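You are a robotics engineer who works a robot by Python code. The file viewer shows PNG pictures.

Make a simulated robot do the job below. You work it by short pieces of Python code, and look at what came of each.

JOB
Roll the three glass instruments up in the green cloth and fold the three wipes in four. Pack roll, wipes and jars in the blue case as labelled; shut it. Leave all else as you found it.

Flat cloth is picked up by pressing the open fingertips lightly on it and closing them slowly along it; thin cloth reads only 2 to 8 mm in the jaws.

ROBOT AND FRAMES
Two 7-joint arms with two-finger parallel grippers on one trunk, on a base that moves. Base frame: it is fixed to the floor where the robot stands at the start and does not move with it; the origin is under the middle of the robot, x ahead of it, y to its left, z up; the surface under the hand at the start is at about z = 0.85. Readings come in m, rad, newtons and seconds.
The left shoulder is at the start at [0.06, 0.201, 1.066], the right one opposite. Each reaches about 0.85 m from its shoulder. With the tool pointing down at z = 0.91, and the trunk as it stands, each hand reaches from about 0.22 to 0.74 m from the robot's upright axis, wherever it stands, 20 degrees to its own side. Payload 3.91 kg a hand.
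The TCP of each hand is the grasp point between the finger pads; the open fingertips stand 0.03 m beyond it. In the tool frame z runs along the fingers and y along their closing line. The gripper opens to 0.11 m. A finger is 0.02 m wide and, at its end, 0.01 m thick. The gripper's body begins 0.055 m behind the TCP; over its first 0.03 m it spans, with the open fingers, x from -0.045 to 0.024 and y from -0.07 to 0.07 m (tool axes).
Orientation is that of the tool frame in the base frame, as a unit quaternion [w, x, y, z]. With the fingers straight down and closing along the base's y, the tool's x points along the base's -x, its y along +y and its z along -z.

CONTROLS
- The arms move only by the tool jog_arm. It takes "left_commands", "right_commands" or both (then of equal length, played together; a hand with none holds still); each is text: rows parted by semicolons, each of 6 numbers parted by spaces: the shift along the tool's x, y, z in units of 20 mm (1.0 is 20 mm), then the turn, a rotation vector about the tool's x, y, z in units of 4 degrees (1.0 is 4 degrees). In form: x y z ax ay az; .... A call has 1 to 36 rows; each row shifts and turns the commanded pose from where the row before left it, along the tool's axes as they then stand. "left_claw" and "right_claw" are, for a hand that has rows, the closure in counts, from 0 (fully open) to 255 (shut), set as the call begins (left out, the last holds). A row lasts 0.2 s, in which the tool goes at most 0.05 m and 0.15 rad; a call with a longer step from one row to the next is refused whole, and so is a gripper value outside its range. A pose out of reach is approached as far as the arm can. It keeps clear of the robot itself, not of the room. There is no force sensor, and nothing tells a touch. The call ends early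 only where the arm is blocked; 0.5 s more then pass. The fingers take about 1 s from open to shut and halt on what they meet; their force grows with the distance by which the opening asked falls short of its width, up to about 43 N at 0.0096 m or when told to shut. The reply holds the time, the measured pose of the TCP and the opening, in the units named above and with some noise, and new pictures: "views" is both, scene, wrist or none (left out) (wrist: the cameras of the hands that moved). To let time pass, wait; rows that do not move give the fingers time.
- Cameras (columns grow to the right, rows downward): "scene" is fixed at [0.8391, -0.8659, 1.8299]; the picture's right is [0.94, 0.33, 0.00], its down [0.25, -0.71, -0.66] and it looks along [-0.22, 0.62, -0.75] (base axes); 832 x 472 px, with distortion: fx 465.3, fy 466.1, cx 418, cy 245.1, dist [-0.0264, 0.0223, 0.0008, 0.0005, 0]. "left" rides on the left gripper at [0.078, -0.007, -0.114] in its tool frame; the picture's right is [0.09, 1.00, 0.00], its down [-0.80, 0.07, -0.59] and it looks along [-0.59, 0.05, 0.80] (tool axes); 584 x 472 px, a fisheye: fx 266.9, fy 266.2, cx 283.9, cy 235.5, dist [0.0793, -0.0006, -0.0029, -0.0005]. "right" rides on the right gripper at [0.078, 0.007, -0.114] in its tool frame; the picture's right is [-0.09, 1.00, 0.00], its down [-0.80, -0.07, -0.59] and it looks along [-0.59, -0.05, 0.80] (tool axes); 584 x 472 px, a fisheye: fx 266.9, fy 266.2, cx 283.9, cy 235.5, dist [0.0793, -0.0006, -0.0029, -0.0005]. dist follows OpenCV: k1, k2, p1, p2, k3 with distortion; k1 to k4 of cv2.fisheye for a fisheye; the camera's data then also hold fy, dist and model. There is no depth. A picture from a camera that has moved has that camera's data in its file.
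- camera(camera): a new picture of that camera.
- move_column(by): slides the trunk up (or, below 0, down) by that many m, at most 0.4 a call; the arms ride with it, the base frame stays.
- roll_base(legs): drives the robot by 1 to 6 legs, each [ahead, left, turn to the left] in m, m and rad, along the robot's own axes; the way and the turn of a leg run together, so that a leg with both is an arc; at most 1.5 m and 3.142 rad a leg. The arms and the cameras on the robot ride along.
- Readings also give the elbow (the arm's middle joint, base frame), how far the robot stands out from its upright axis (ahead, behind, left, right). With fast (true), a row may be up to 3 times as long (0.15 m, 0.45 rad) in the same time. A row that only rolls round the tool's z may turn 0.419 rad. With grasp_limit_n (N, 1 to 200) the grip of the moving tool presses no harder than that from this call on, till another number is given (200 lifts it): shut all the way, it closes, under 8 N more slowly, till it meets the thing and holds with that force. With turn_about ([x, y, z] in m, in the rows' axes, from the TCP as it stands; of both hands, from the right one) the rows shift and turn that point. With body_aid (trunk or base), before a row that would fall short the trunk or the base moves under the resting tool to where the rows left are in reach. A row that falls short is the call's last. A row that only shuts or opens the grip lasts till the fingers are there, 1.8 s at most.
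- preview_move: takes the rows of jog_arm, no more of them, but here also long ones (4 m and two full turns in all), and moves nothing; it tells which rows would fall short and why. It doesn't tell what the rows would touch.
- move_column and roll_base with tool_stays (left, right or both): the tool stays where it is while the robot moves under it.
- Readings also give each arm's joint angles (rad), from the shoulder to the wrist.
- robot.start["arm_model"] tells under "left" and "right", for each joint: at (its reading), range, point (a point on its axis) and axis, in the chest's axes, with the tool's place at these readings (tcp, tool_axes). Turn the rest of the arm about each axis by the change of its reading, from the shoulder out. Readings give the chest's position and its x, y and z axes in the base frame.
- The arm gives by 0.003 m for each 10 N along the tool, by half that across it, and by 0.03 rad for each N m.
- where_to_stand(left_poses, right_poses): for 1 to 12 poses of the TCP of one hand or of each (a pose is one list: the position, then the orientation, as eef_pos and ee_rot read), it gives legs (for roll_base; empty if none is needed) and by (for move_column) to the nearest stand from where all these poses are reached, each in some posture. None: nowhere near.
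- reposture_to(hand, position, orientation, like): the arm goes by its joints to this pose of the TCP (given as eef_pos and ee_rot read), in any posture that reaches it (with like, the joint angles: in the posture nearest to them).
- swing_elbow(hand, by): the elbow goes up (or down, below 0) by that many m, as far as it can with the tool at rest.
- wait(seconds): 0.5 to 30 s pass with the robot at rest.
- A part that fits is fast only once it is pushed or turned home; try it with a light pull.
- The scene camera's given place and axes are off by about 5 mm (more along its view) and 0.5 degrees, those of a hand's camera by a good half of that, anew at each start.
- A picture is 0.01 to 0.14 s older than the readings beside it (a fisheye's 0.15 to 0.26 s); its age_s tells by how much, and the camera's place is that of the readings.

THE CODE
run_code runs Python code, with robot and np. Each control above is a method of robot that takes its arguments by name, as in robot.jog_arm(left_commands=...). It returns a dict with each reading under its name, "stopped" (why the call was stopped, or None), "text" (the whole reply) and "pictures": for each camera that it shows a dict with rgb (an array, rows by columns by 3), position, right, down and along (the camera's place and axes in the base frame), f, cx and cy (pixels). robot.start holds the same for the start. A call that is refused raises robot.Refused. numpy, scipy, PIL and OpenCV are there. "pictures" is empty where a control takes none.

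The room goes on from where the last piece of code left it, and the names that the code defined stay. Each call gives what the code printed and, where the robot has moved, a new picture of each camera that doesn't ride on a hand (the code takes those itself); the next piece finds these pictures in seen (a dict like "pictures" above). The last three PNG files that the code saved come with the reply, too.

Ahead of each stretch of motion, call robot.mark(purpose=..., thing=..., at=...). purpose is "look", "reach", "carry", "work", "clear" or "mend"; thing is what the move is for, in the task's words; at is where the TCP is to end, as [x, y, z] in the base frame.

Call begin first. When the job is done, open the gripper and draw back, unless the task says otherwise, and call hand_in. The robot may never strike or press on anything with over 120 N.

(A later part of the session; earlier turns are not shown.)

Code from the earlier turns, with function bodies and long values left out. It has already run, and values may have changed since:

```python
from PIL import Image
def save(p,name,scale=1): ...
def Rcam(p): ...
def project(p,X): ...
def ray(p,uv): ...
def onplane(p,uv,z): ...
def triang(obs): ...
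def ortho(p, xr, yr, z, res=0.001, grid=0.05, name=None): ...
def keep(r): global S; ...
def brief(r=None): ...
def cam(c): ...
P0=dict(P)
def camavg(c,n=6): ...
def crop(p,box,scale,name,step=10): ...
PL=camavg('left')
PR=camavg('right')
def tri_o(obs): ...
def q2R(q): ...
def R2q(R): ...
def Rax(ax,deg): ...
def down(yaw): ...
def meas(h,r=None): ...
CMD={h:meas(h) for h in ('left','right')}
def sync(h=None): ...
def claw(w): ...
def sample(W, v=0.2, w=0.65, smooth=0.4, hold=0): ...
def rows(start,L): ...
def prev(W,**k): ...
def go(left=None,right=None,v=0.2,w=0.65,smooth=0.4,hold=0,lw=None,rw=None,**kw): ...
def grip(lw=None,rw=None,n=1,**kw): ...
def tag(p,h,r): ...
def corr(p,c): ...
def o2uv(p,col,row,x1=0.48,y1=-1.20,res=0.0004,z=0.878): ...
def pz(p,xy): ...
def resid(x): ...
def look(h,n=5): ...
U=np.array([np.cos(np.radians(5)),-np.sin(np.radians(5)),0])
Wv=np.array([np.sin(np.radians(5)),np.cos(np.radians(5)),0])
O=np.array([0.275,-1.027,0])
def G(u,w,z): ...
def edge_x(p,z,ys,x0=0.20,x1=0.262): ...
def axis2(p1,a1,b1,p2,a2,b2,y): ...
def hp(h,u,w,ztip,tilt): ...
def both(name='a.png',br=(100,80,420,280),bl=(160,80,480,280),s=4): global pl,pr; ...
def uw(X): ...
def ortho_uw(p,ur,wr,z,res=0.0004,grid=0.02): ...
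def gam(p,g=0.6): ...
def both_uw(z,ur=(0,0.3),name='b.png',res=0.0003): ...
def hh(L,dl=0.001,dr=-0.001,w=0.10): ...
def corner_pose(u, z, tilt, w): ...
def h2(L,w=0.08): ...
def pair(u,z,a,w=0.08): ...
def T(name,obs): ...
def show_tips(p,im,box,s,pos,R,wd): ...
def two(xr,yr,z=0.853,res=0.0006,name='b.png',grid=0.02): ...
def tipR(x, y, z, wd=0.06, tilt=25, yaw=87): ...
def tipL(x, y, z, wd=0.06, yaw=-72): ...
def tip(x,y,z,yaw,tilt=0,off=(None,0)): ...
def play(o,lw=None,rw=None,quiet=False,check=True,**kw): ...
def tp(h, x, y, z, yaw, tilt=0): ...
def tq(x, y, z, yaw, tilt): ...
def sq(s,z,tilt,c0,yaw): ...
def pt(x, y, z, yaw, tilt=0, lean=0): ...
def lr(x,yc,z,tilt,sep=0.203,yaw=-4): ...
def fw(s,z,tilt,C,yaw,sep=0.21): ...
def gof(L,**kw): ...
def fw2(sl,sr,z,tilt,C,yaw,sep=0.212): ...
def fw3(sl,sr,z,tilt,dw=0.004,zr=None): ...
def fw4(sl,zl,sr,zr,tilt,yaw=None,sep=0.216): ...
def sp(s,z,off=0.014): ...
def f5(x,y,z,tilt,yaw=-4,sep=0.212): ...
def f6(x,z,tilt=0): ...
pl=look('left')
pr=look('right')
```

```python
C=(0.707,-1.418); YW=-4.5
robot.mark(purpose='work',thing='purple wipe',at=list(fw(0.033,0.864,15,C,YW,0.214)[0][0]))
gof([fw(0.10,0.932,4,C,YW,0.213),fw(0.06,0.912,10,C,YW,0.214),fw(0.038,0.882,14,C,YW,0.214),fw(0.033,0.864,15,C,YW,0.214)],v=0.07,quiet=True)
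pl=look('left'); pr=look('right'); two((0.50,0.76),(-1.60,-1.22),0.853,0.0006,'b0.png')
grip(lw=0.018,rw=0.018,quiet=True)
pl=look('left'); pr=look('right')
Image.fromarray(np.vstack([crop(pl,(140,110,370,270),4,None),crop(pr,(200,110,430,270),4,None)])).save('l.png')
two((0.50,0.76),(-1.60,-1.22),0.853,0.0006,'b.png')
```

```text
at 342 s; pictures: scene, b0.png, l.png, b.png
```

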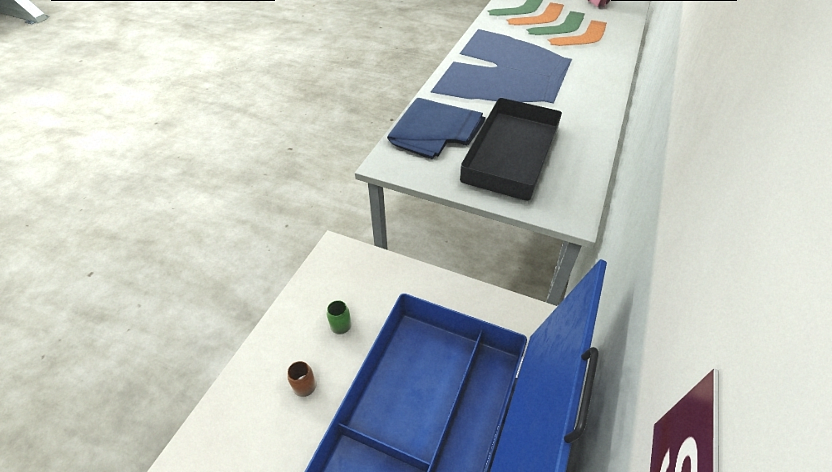

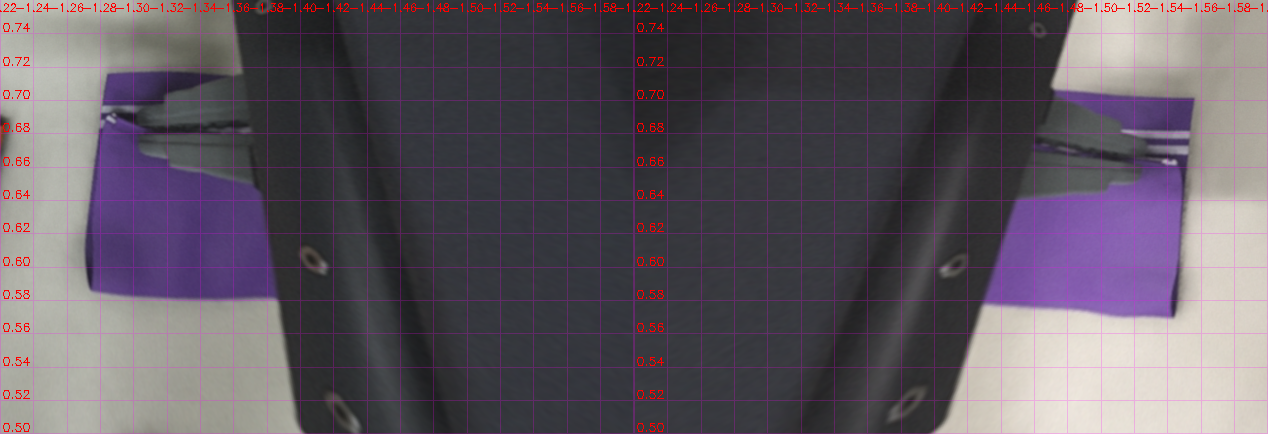

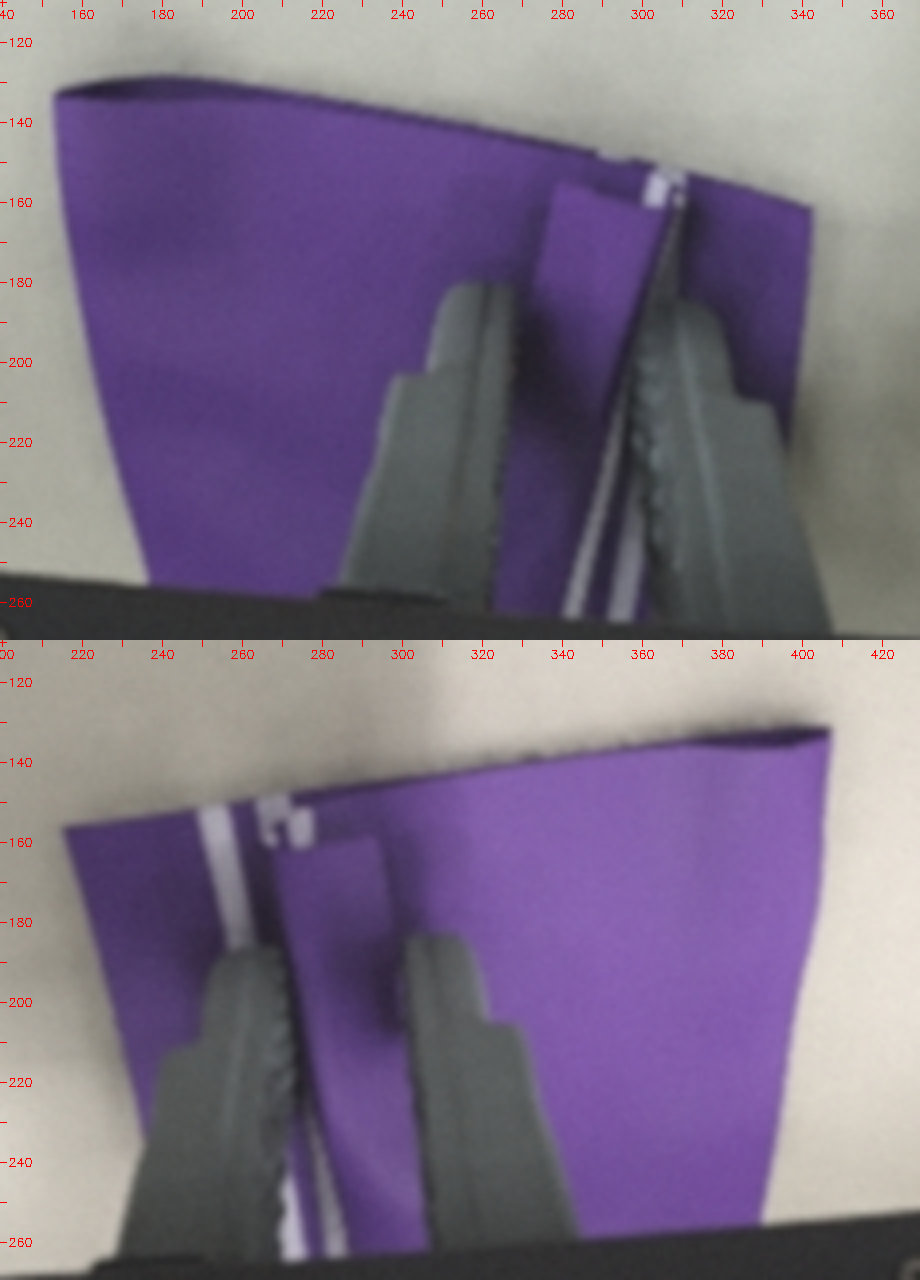

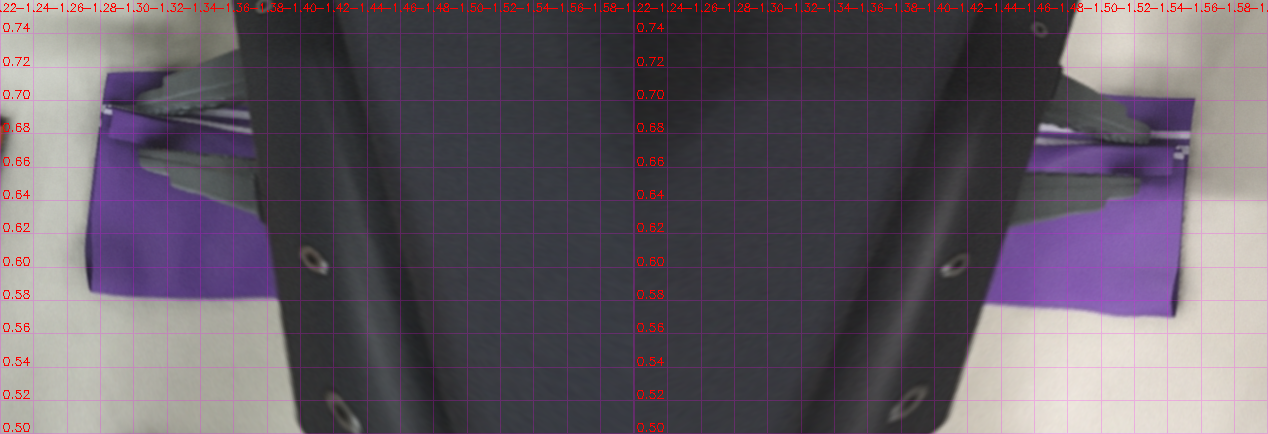

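```python
gof([fw(0.035,0.862,2,C,YW,0.214),fw(0.02,0.861,-9,C,YW,0.214),fw(-0.004,0.861,-12,C,YW,0.214),fw(-0.012,0.866,-12,C,YW,0.214)],v=0.04,w=0.35,lw=0.028,rw=0.028,quiet=True)
robot.mark(purpose='clear',thing='purple wipe',at=list(fw(0.03,0.925,0,C,YW,0.224)[0][0]))
gof([fw(-0.012,0.89,-10,C,YW,0.216),fw(0.03,0.925,0,C,YW,0.224)],v=0.1,quiet=True)
pl=look('left'); pr=look('right'); save(pl,'l.png',1.4); save(pr,'r.png',1.4)
two((0.50,0.76),(-1.60,-1.22),0.855,0.0006,'b.png')
```

```text
at 346 s; pictures: scene, l.png, r.png, b.png
```

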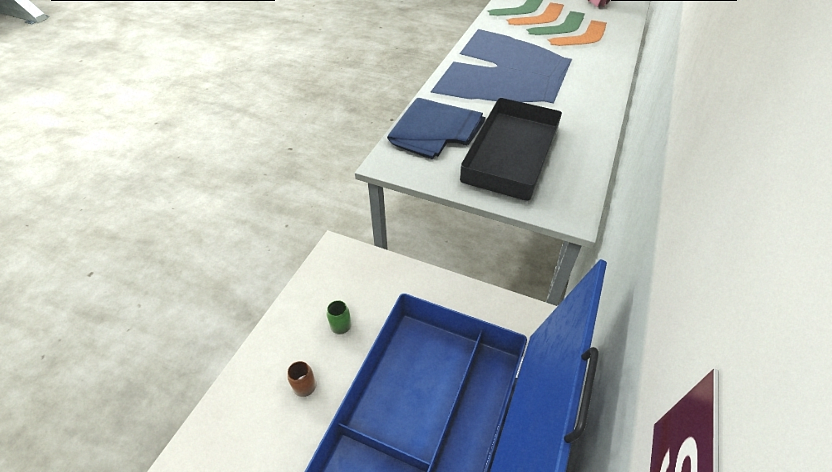

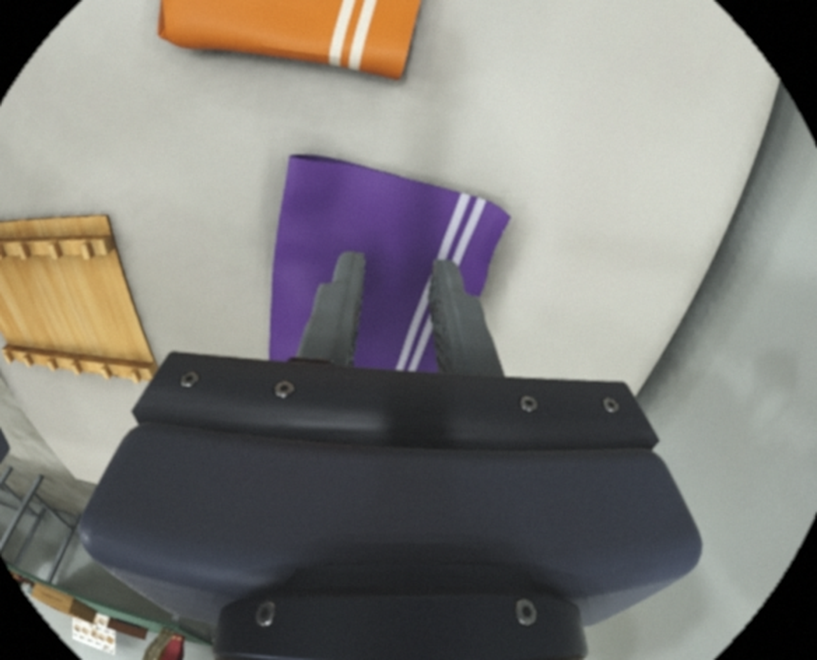

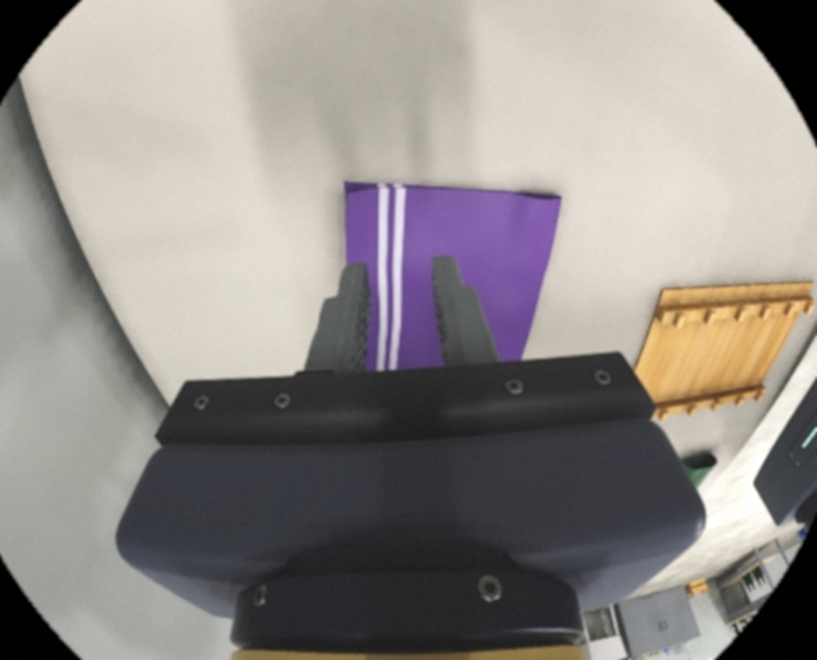

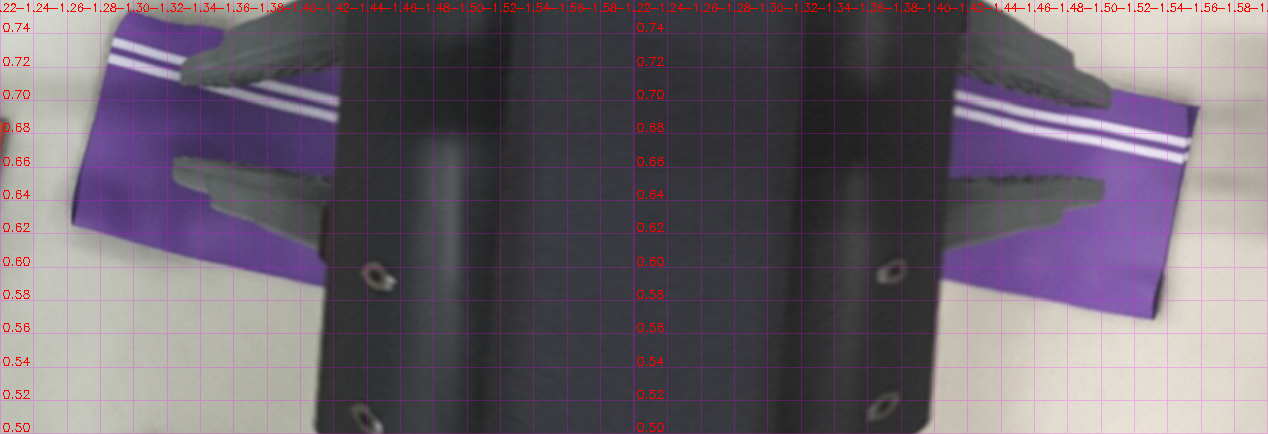

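```python
c0=np.array([0.6325,-1.545]); c1=np.array([0.686,-1.295]); YS=-12.2
def path(t):
    return [sq(0.019,0.885,0,c0,YS),sq(0.019,0.8498,0,c0,YS),sq(0.05,0.912,2,c0,YS),sq(0.125,0.935,8,c0,YS),sq(-0.055,0.897,t-4,c1,YS),sq(-0.04,0.871,t,c1,YS),sq(-0.03,0.868,t/2,c1,YS),sq(-0.005,0.8665,-2,c1,YS),sq(0.012,0.8675,-10,c1,YS)]
for t in (28,18):
    r=robot.preview_move(right_commands=rows(CMD['right'],path(t))); print('R',t,r['text'][:300])
```

```text
R 28 right hand would fall short: row 5, 6, 7, 8, 9 (row 5: the arm would meet the other arm; short by 0.087 m and 0.262 rad; no clear posture reaches the last pose from here; it does with the base 0.1 m ahead and 0.0 to the left; with body_aid the robot looks for a place from which the rows are in reach
R 18 right hand would fall short: row 5, 6, 7, 8, 9 (row 5: the arm would meet the other arm; short by 0.08 m and 0.087 rad; no clear posture reaches the last pose from here; it does with the base 0.1 m ahead and 0.0 to the left; with body_aid the robot looks for a place from which the rows are in reach)
at 346 s; pictures: scene
```

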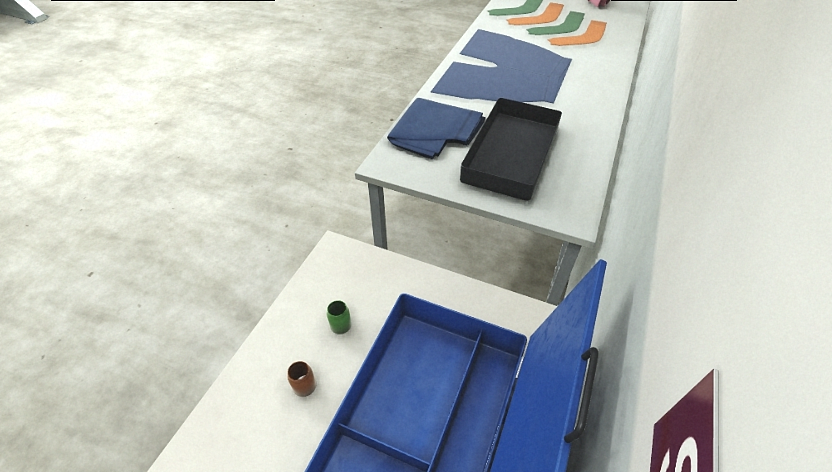

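```python
LP=(np.array([0.42,-1.08,1.0]),down(-95))
for t in (28,20):
    P=path(t)
    r=robot.preview_move(right_commands=rows(CMD['right'],P),left_commands=rows(CMD['left'],[LP]*len(P))); print('R',t,r['text'][:300])
print(U,Wv,O)
```

```text
R 28 right hand would fall short: row 6, 7 (row 6: joint 4 at its end (1 is at the shoulder); short by 0.026 m and 0.052 rad; no clear posture reaches the last pose from here; it does with the base 0.1 m ahead and 0.0 to the left; with body_aid the robot looks for a place from which the rows are in reach
R 20 every row is in reach
[ 0.9961947  -0.08715574  0.        ] [0.08715574 0.9961947  0.        ] [ 0.275 -1.027  0.   ]
at 346 s; pictures: scene
```

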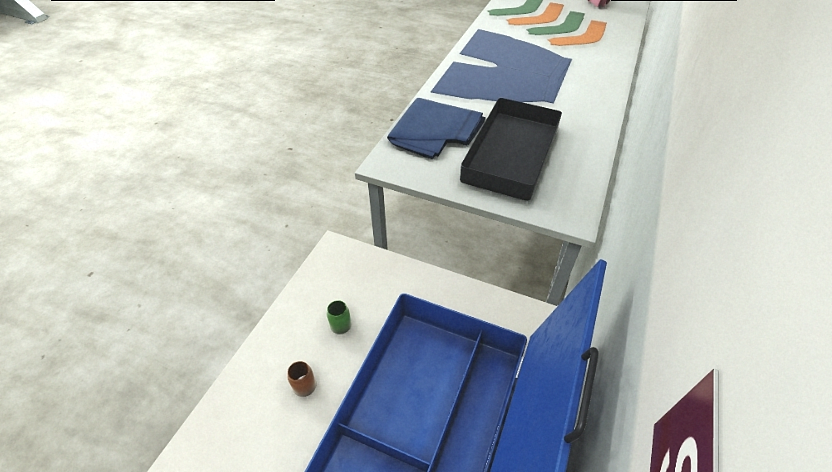

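```python
robot.mark(purpose='reach',thing='purple wipe',at=list(sq(0.019,0.8498,0,c0,YS)[0]))
go(right=[((0.65,-1.527,0.945),down(30)),sq(0.019,0.89,0,c0,YS),sq(0.019,0.872,0,c0,YS)],
   left=[((0.56,-1.21,0.99),down(-95)),((0.44,-1.15,1.0),down(-95)),((0.42,-1.14,1.0),down(-95))],v=[0.16,0.16,0.06],w=0.7,rw=0.047,quiet=True,grasp_limit_n=25)
pr=look('right'); save(pr,'r.png',1.4)
ortho(pr,(0.54,0.76),(-1.62,-1.40),0.855,0.0004,0.02,'b.png'); brief()
```

```text
stopped None | clock 350.6 | left_eef_pos [0.4194, -1.1401, 1.0005] | left_ee_rot [0.001, 0.737, 0.676, 0.0] | left_gripper_width 0.0285 | right_eef_pos [0.6376, -1.525, 0.9019] | right_ee_rot [-0.003, 0.108, 0.994, 0.0] | right_gripper_width 0.0467 | robot x, y, heading [0.0656, -1.3278, -0.065] | trunk travel left (down, up) [-0.579, 0.011] |
at 351 s; pictures: scene, r.png, b.png
```

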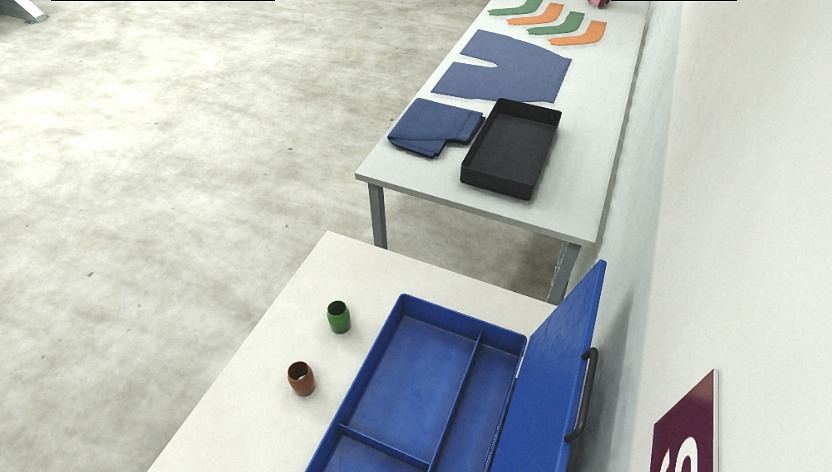

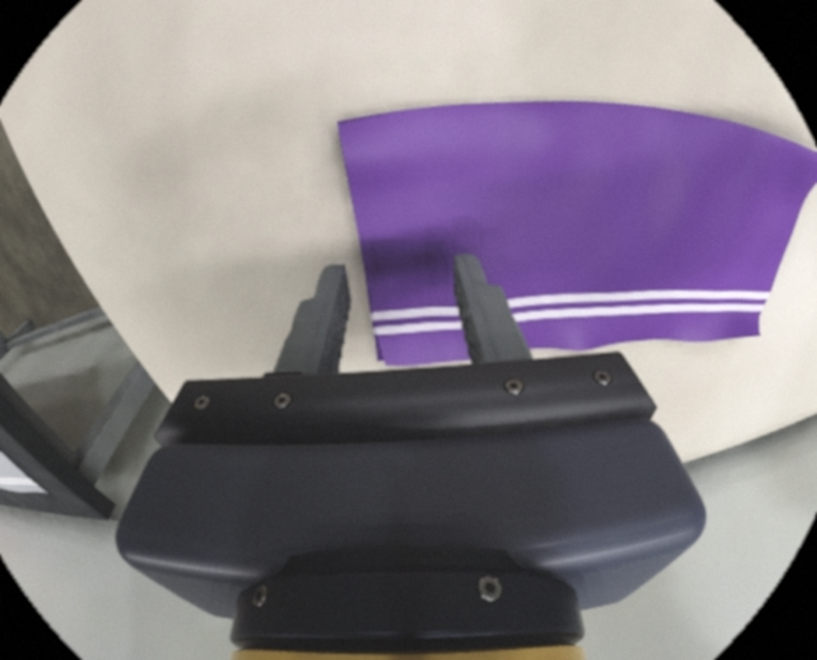

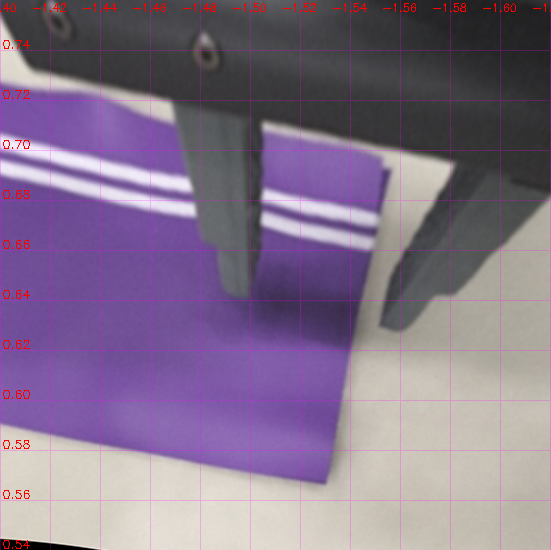

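```python
c0=np.array([0.630,-1.5445])
go(right=[sq(0.018,0.8495,0,c0,YS)],v=0.035,smooth=0.2)
grip(rw=0,grasp_limit_n=7.9)
pr=look('right'); save(pr,'r0.png',1.2)
if 0.004<S['right_gripper_width']<0.014:
    robot.mark(purpose='work',thing='purple wipe',at=list(sq(0.125,0.935,8,c0,YS)[0]))
    go(right=[sq(0.021,0.872,0,c0,YS),sq(0.045,0.912,2,c0,YS),sq(0.085,0.932,5,c0,YS),sq(0.12,0.935,8,c0,YS)],v=0.08,rw=0,grasp_limit_n=25)
    pr=look('right'); save(pr,'r.png',1.4)
    ortho(pr,(0.52,0.80),(-1.54,-1.22),0.854,0.0004,0.02,'b.png')
```

```text
t=351.9 right at [ 0.6348 -1.5264  0.8812] err mm [1.  0.5 1.7] deg [ 0.1  0.2 -0.2] w 0.0465
t=355.6 right at [ 0.6351 -1.5258  0.8813] err mm [1.3 1.1 1.8] deg [ 0.2  0.3 -0.1] w 0.0065
t=358.5 right at [ 0.6572 -1.4214  0.9648] err mm [1.  1.7 0.1] deg [-0.1 -0.1 -0.5] w 0.006
at 358 s; pictures: scene, r0.png, r.png, b.png
```

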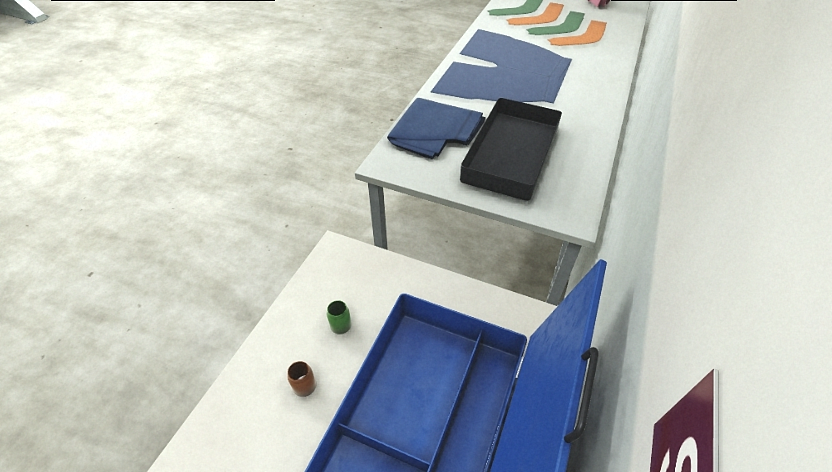

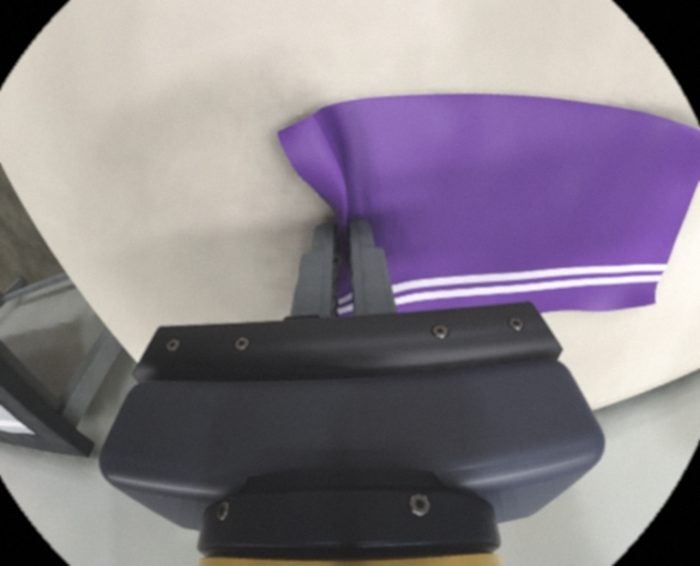

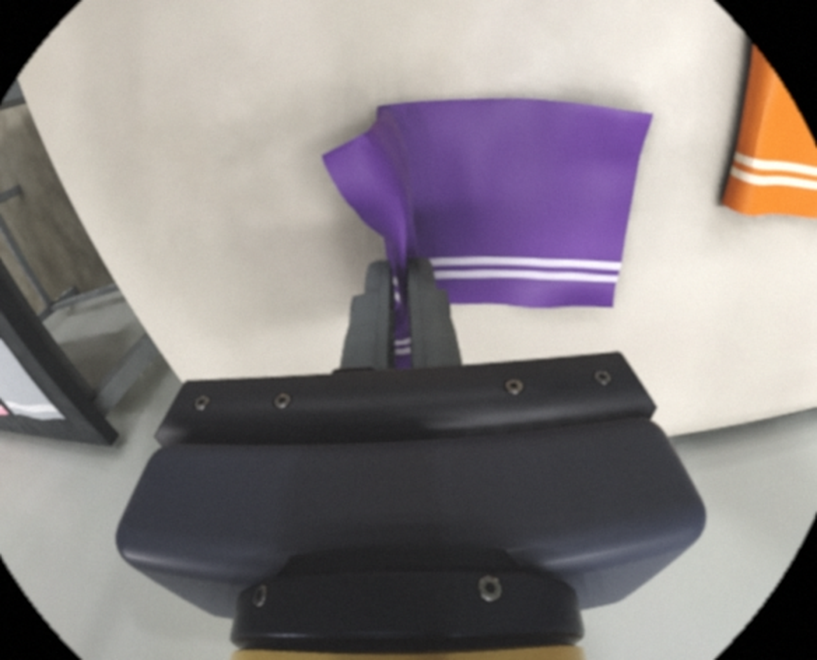

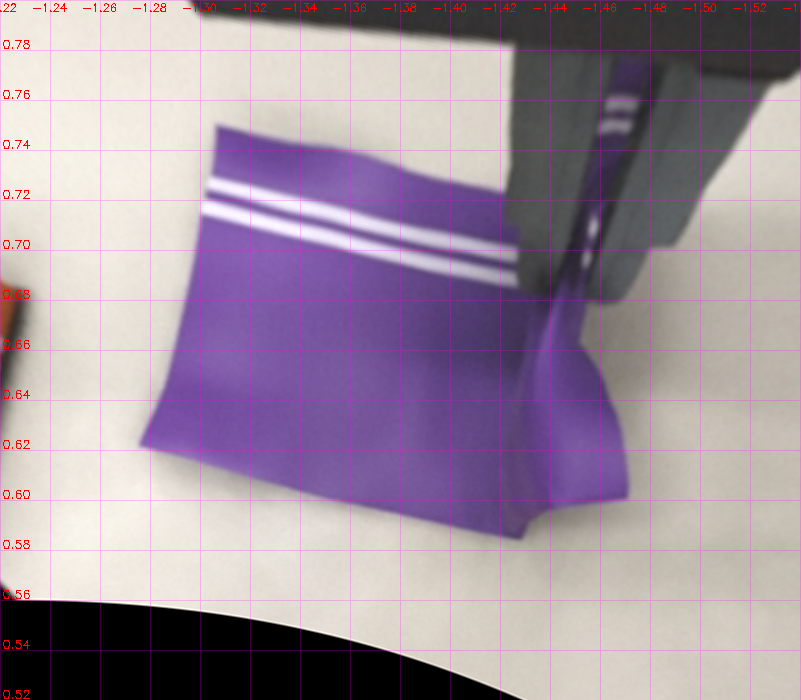

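```python
c1=np.array([0.6855,-1.294]); YS=-13
go(right=[sq(-0.085,0.925,14,c1,YS),sq(-0.052,0.897,18,c1,YS),sq(-0.038,0.871,19,c1,YS)],v=0.07,quiet=True)
pr=look('right'); a=ortho(pr,(0.56,0.78),(-1.50,-1.22),0.857,0.0005,0.02)
grip(rw=0.022,quiet=True)
pr=look('right'); save(pr,'r.png',1.4)
Image.fromarray(np.hstack([a,ortho(pr,(0.56,0.78),(-1.50,-1.22),0.857,0.0005,0.02)])).save('b.png')
```

```text
at 363 s; pictures: scene, r.png, b.png
```

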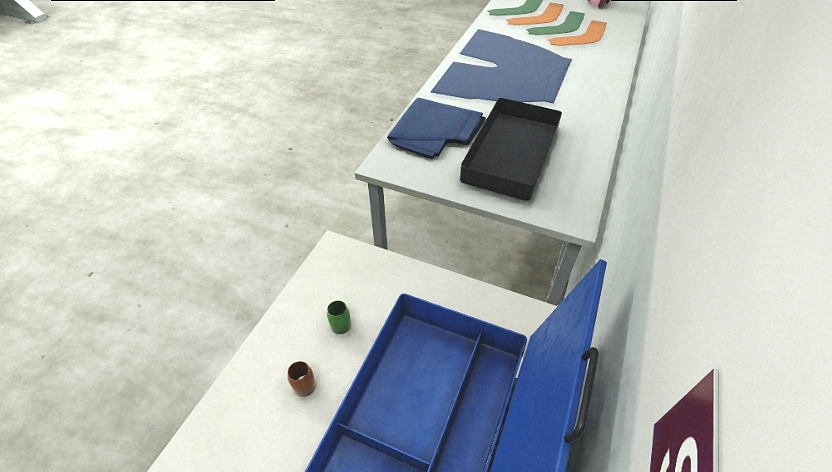

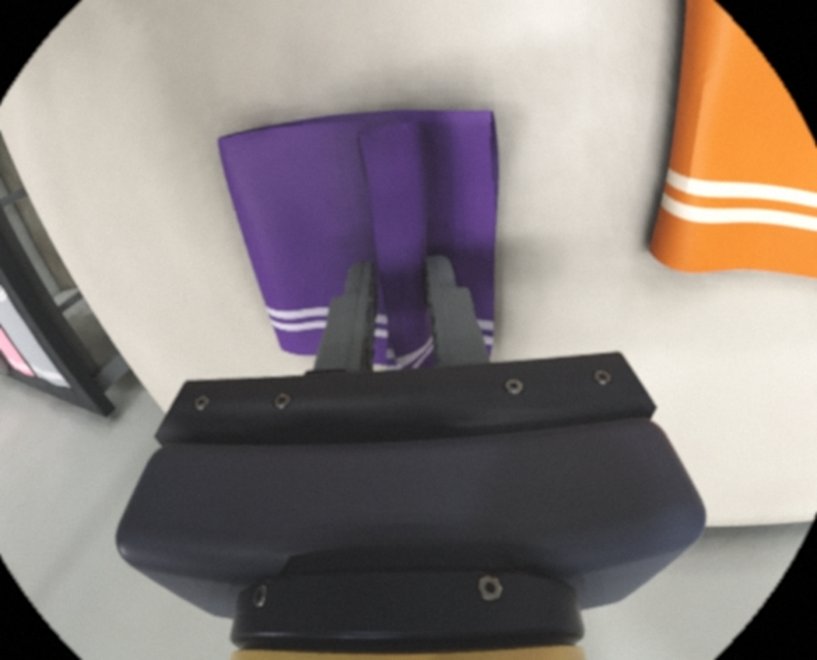

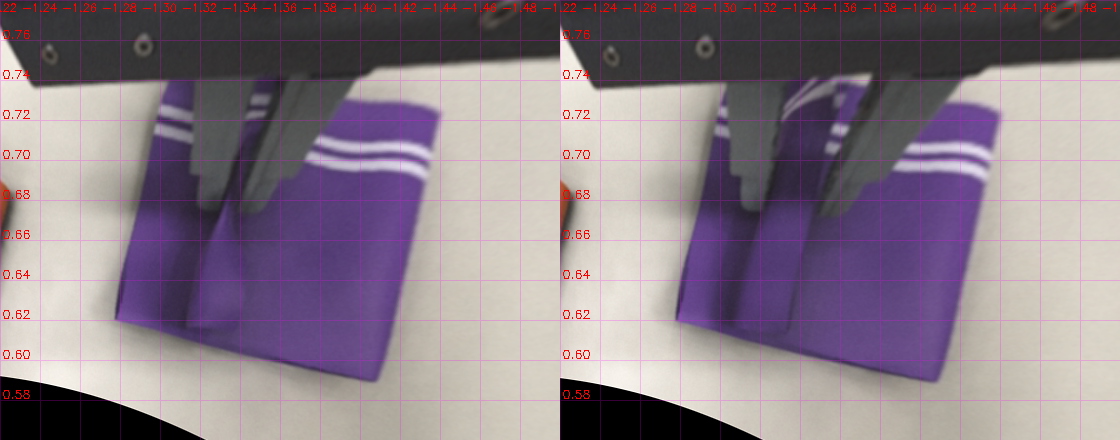

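```python
go(right=[sq(-0.03,0.868,8,c1,YS),sq(-0.012,0.8662,-4,c1,YS),sq(0.005,0.866,-9,c1,YS),sq(0.005,0.8565,-9,c1,YS)],v=[0.045,0.045,0.045,0.025],w=0.5,hold=1)
robot.mark(purpose='clear',thing='purple wipe',at=list(sq(-0.05,0.95,0,c1,YS)[0]))
go(right=[sq(0.006,0.89,-9,c1,YS),sq(-0.05,0.95,0,c1,YS)],v=0.12,quiet=True)
pr=look('right'); save(pr,'r.png',1.4)
ortho(pr,(0.56,0.80),(-1.50,-1.22),0.86,0.0004,0.02,'b.png');
```

```text
t=365.1 right at [ 0.6873 -1.2927  0.8868] err mm [1.7 1.  0.7] deg [-0.1 -0.2 -0.3] w 0.0217
at 367 s; pictures: scene, r.png, b.png
```

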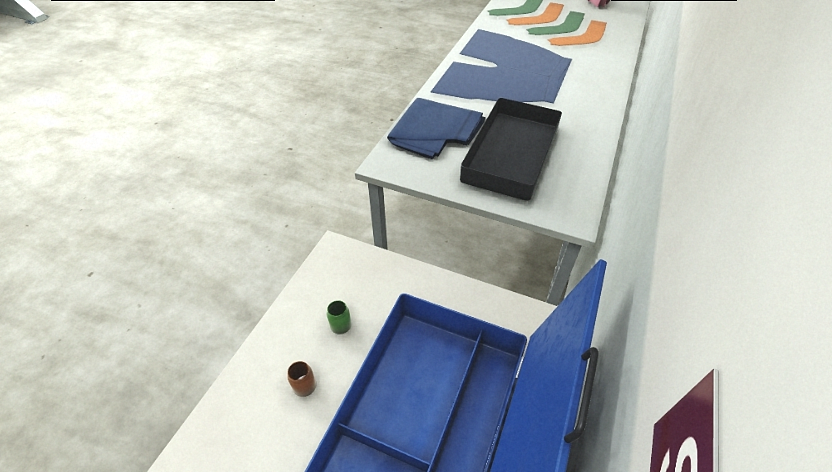

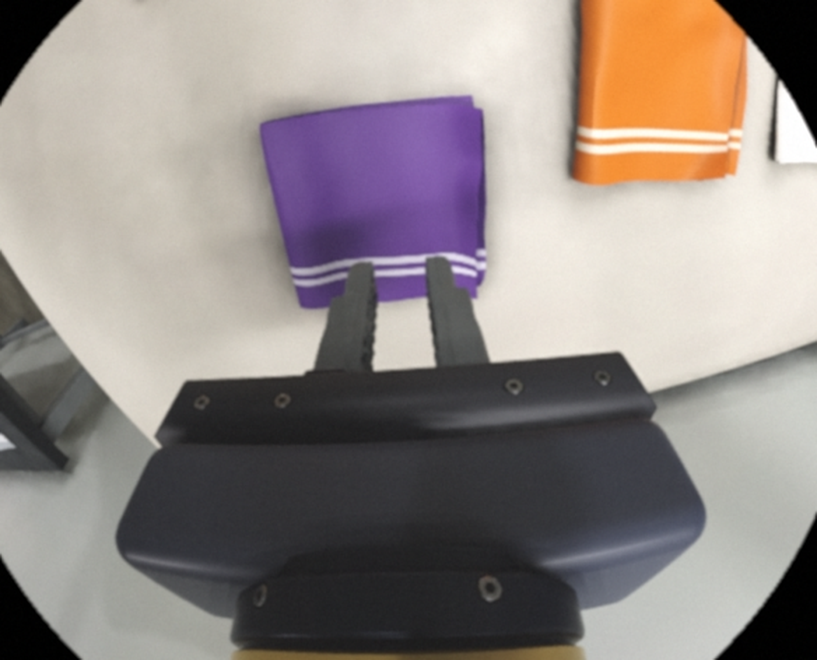

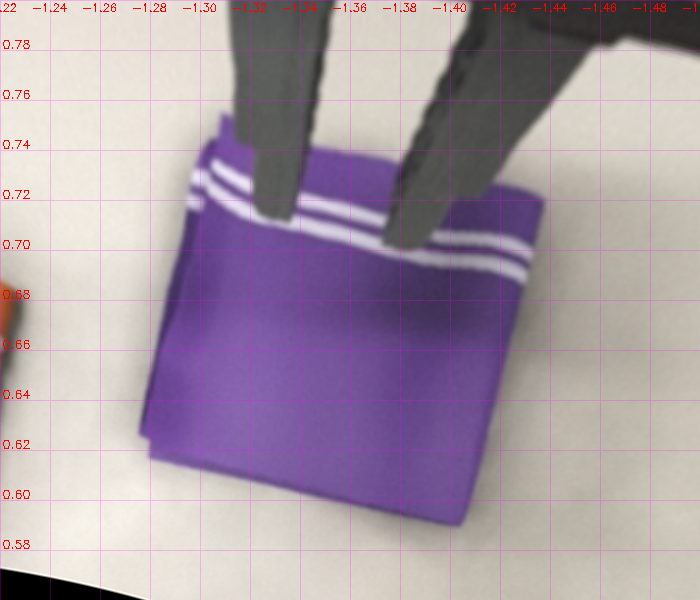

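```python
W3=np.array([0.669,-1.356])
ps=camavg('scene',12)
crop(gam(ps,0.75),(290,250,630,472),4,'c1.png',step=10)
print({k:v for k,v in ps.items() if k!='rgb'})
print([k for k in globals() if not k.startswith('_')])
print(P0.keys())
```

```text
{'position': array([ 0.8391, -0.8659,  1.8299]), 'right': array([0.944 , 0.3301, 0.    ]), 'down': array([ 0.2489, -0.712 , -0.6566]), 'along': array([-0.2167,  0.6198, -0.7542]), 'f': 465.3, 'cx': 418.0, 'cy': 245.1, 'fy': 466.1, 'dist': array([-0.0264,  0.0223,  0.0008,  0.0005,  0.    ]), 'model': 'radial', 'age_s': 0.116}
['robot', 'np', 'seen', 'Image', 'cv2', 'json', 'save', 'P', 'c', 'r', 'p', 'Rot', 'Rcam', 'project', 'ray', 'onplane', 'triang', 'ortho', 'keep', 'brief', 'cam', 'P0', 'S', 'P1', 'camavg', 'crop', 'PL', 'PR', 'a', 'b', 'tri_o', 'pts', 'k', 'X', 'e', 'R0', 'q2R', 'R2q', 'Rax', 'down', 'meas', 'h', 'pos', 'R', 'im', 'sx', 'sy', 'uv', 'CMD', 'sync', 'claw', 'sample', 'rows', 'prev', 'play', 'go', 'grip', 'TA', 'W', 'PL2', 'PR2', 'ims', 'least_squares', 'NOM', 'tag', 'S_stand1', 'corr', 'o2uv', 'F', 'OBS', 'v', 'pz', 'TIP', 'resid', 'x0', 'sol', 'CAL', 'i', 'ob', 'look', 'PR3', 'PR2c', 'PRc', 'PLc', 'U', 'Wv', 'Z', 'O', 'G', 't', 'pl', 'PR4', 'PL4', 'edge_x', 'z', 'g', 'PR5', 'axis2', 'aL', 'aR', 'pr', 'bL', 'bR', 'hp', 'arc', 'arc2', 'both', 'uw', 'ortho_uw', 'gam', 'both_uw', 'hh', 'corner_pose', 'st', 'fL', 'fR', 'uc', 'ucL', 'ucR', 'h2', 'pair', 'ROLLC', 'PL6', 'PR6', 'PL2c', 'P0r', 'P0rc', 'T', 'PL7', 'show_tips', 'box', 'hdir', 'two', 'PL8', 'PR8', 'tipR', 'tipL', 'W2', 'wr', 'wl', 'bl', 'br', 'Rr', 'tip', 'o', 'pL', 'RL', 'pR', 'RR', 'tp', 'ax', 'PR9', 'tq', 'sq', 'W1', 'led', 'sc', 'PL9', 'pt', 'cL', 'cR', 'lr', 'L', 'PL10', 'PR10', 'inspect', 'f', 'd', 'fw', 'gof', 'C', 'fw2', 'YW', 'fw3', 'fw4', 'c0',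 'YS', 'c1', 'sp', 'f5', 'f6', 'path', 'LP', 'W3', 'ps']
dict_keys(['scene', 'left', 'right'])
at 367 s; pictures: c1.png
```

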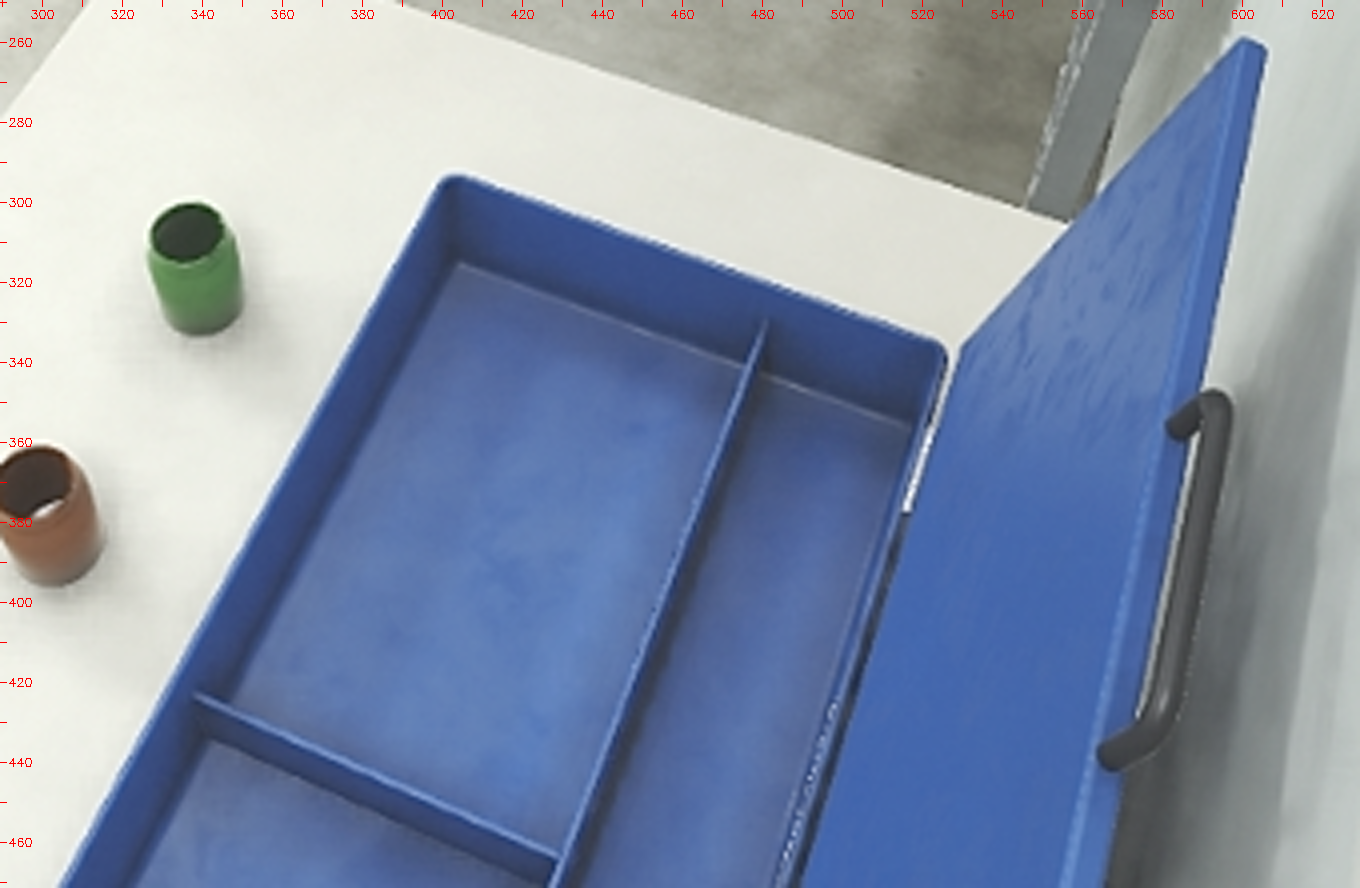

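```python
A=np.radians(-3.65); cu=np.array([np.cos(A),np.sin(A),0]); cw=np.array([-np.sin(A),np.cos(A),0])
def height(base,uv):
    best=min(((np.linalg.norm(project(ps,[base[0],base[1],z])[0]-np.array(uv)),z) for z in np.arange(0.84,1.3,0.0005)))
    return round(best[1],4),round(best[0],2)
fl=onplane(ps,[(404,315)],0.853)[0]; bl=onplane(ps,[(517,356)],0.853)[0]
print('floor FL',fl.round(4),'BL',bl.round(4),np.degrees(np.arctan2(*(bl-fl)[1::-1])),np.linalg.norm(bl-fl))
print('rim',height(fl,(402,293.5)),height(bl,(524,336)))
dv=onplane(ps,[(478.5,342.5)],0.853)[0]; print('div',dv.round(4),height(dv,(481,329.5)))
cd=onplane(ps,[(341,434)],0.853)[0]; print('cross',cd.round(4),height(cd,(338,423)))
def cs(X): 
    X=np.atleast_2d(X); d=X-fl; return np.stack([d@cu,d@cw,X[:,2]],1).round(4)
print('BL',cs(bl),'div',cs(dv),'cross',cs(cd))
for z in (0.90,0.905,0.91):
    print(z,cs(onplane(ps,[(481,329.5),(429,464),(338,422.5),(427,471)],z)).tolist())
for z in (0.925,0.93,0.935,0.94):
    print('rim',z,cs(onplane(ps,[(396,297),(304,471),(410,294),(520,334),(526,341),(485,471)],z)).tolist())
# lid: left edge lies in plane w=const
def onw(uv,w):
    d=ray(ps,[uv])[0]; t=((fl-ps['position'])@cw+w)/(d@cw); return ps['position']+t*d
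for w in (0.003,0.006):
    print('lid',w,cs([onw((530,336),w),onw((600,259),w),onw((606,262),w)]).tolist())
Image.fromarray(np.hstack([P0['left']['rgb'],P0['right']['rgb']])).resize((1752,708)).save('c1.png')
Image.fromarray(np.hstack([PL['rgb'],PR['rgb']])).resize((1752,708)).save('c2.png')
```

```text
floor FL [ 0.601  -0.2896  0.853 ] BL [ 0.8861 -0.3076  0.853 ] -3.6117396639447614 0.2855983224063091
rim (np.float64(0.9445), np.float64(1.1)) (np.float64(0.944), np.float64(0.21))
div [ 0.7933 -0.3028  0.853 ] (np.float64(0.912), np.float64(0.09))
cross [ 0.5785 -0.6025  0.853 ] (np.float64(0.913), np.float64(0.93))
BL [[2.856e-01 2.000e-04 8.530e-01]] div [[ 0.1927 -0.001   0.853 ]] cross [[-0.0025 -0.3137  0.853 ]]
0.9 [[0.1915, 0.0062, 0.9], [0.1908, -0.3095, 0.9], [-0.0057, -0.3081, 0.9], [0.192, -0.3224, 0.9]]
0.905 [[0.192, 0.0031, 0.905], [0.1912, -0.3109, 0.905], [-0.0042, -0.3094, 0.905], [0.1924, -0.3237, 0.905]]
0.91 [[0.1924, 0.0001, 0.91], [0.1917, -0.3122, 0.91], [-0.0027, -0.3108, 0.91], [0.1928, -0.325, 0.91]]
rim 0.925 [[-0.0173, -0.0033, 0.925], [-0.0119, -0.4164, 0.925], [0.0096, 0.0174, 0.925], [0.2769, 0.0136, 0.925], [0.2935, 0.0017, 0.925], [0.2914, -0.2878, 0.925]]
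rim 0.93 [[-0.0157, -0.0064, 0.93], [-0.0104, -0.4172, 0.93], [0.0111, 0.0142, 0.93], [0.2769, 0.0105, 0.93], [0.2934, -0.0014, 0.93], [0.2913, -0.2893, 0.93]]
rim 0.935 [[-0.0141, -0.0095, 0.935], [-0.0088, -0.418, 0.935], [0.0125, 0.011, 0.935], [0.2769, 0.0073, 0.935], [0.2933, -0.0045, 0.935], [0.2912, -0.2908, 0.935]]
rim 0.94 [[-0.0125, -0.0126, 0.94], [-0.0072, -0.4188, 0.94], [0.014, 0.0078, 0.94], [0.2768, 0.0041, 0.94], [0.2932, -0.0076, 0.94], [0.2911, -0.2923, 0.94]]
lid 0.003 [[0.298, 0.003, 0.9474], [0.3616, 0.003, 1.2387], [0.3722, 0.003, 1.2359]]
lid 0.006 [[0.2981, 0.006, 0.9427], [0.3621, 0.006, 1.2355], [0.3727, 0.006, 1.2328]]
at 367 s; pictures: c1.png, c2.png
```

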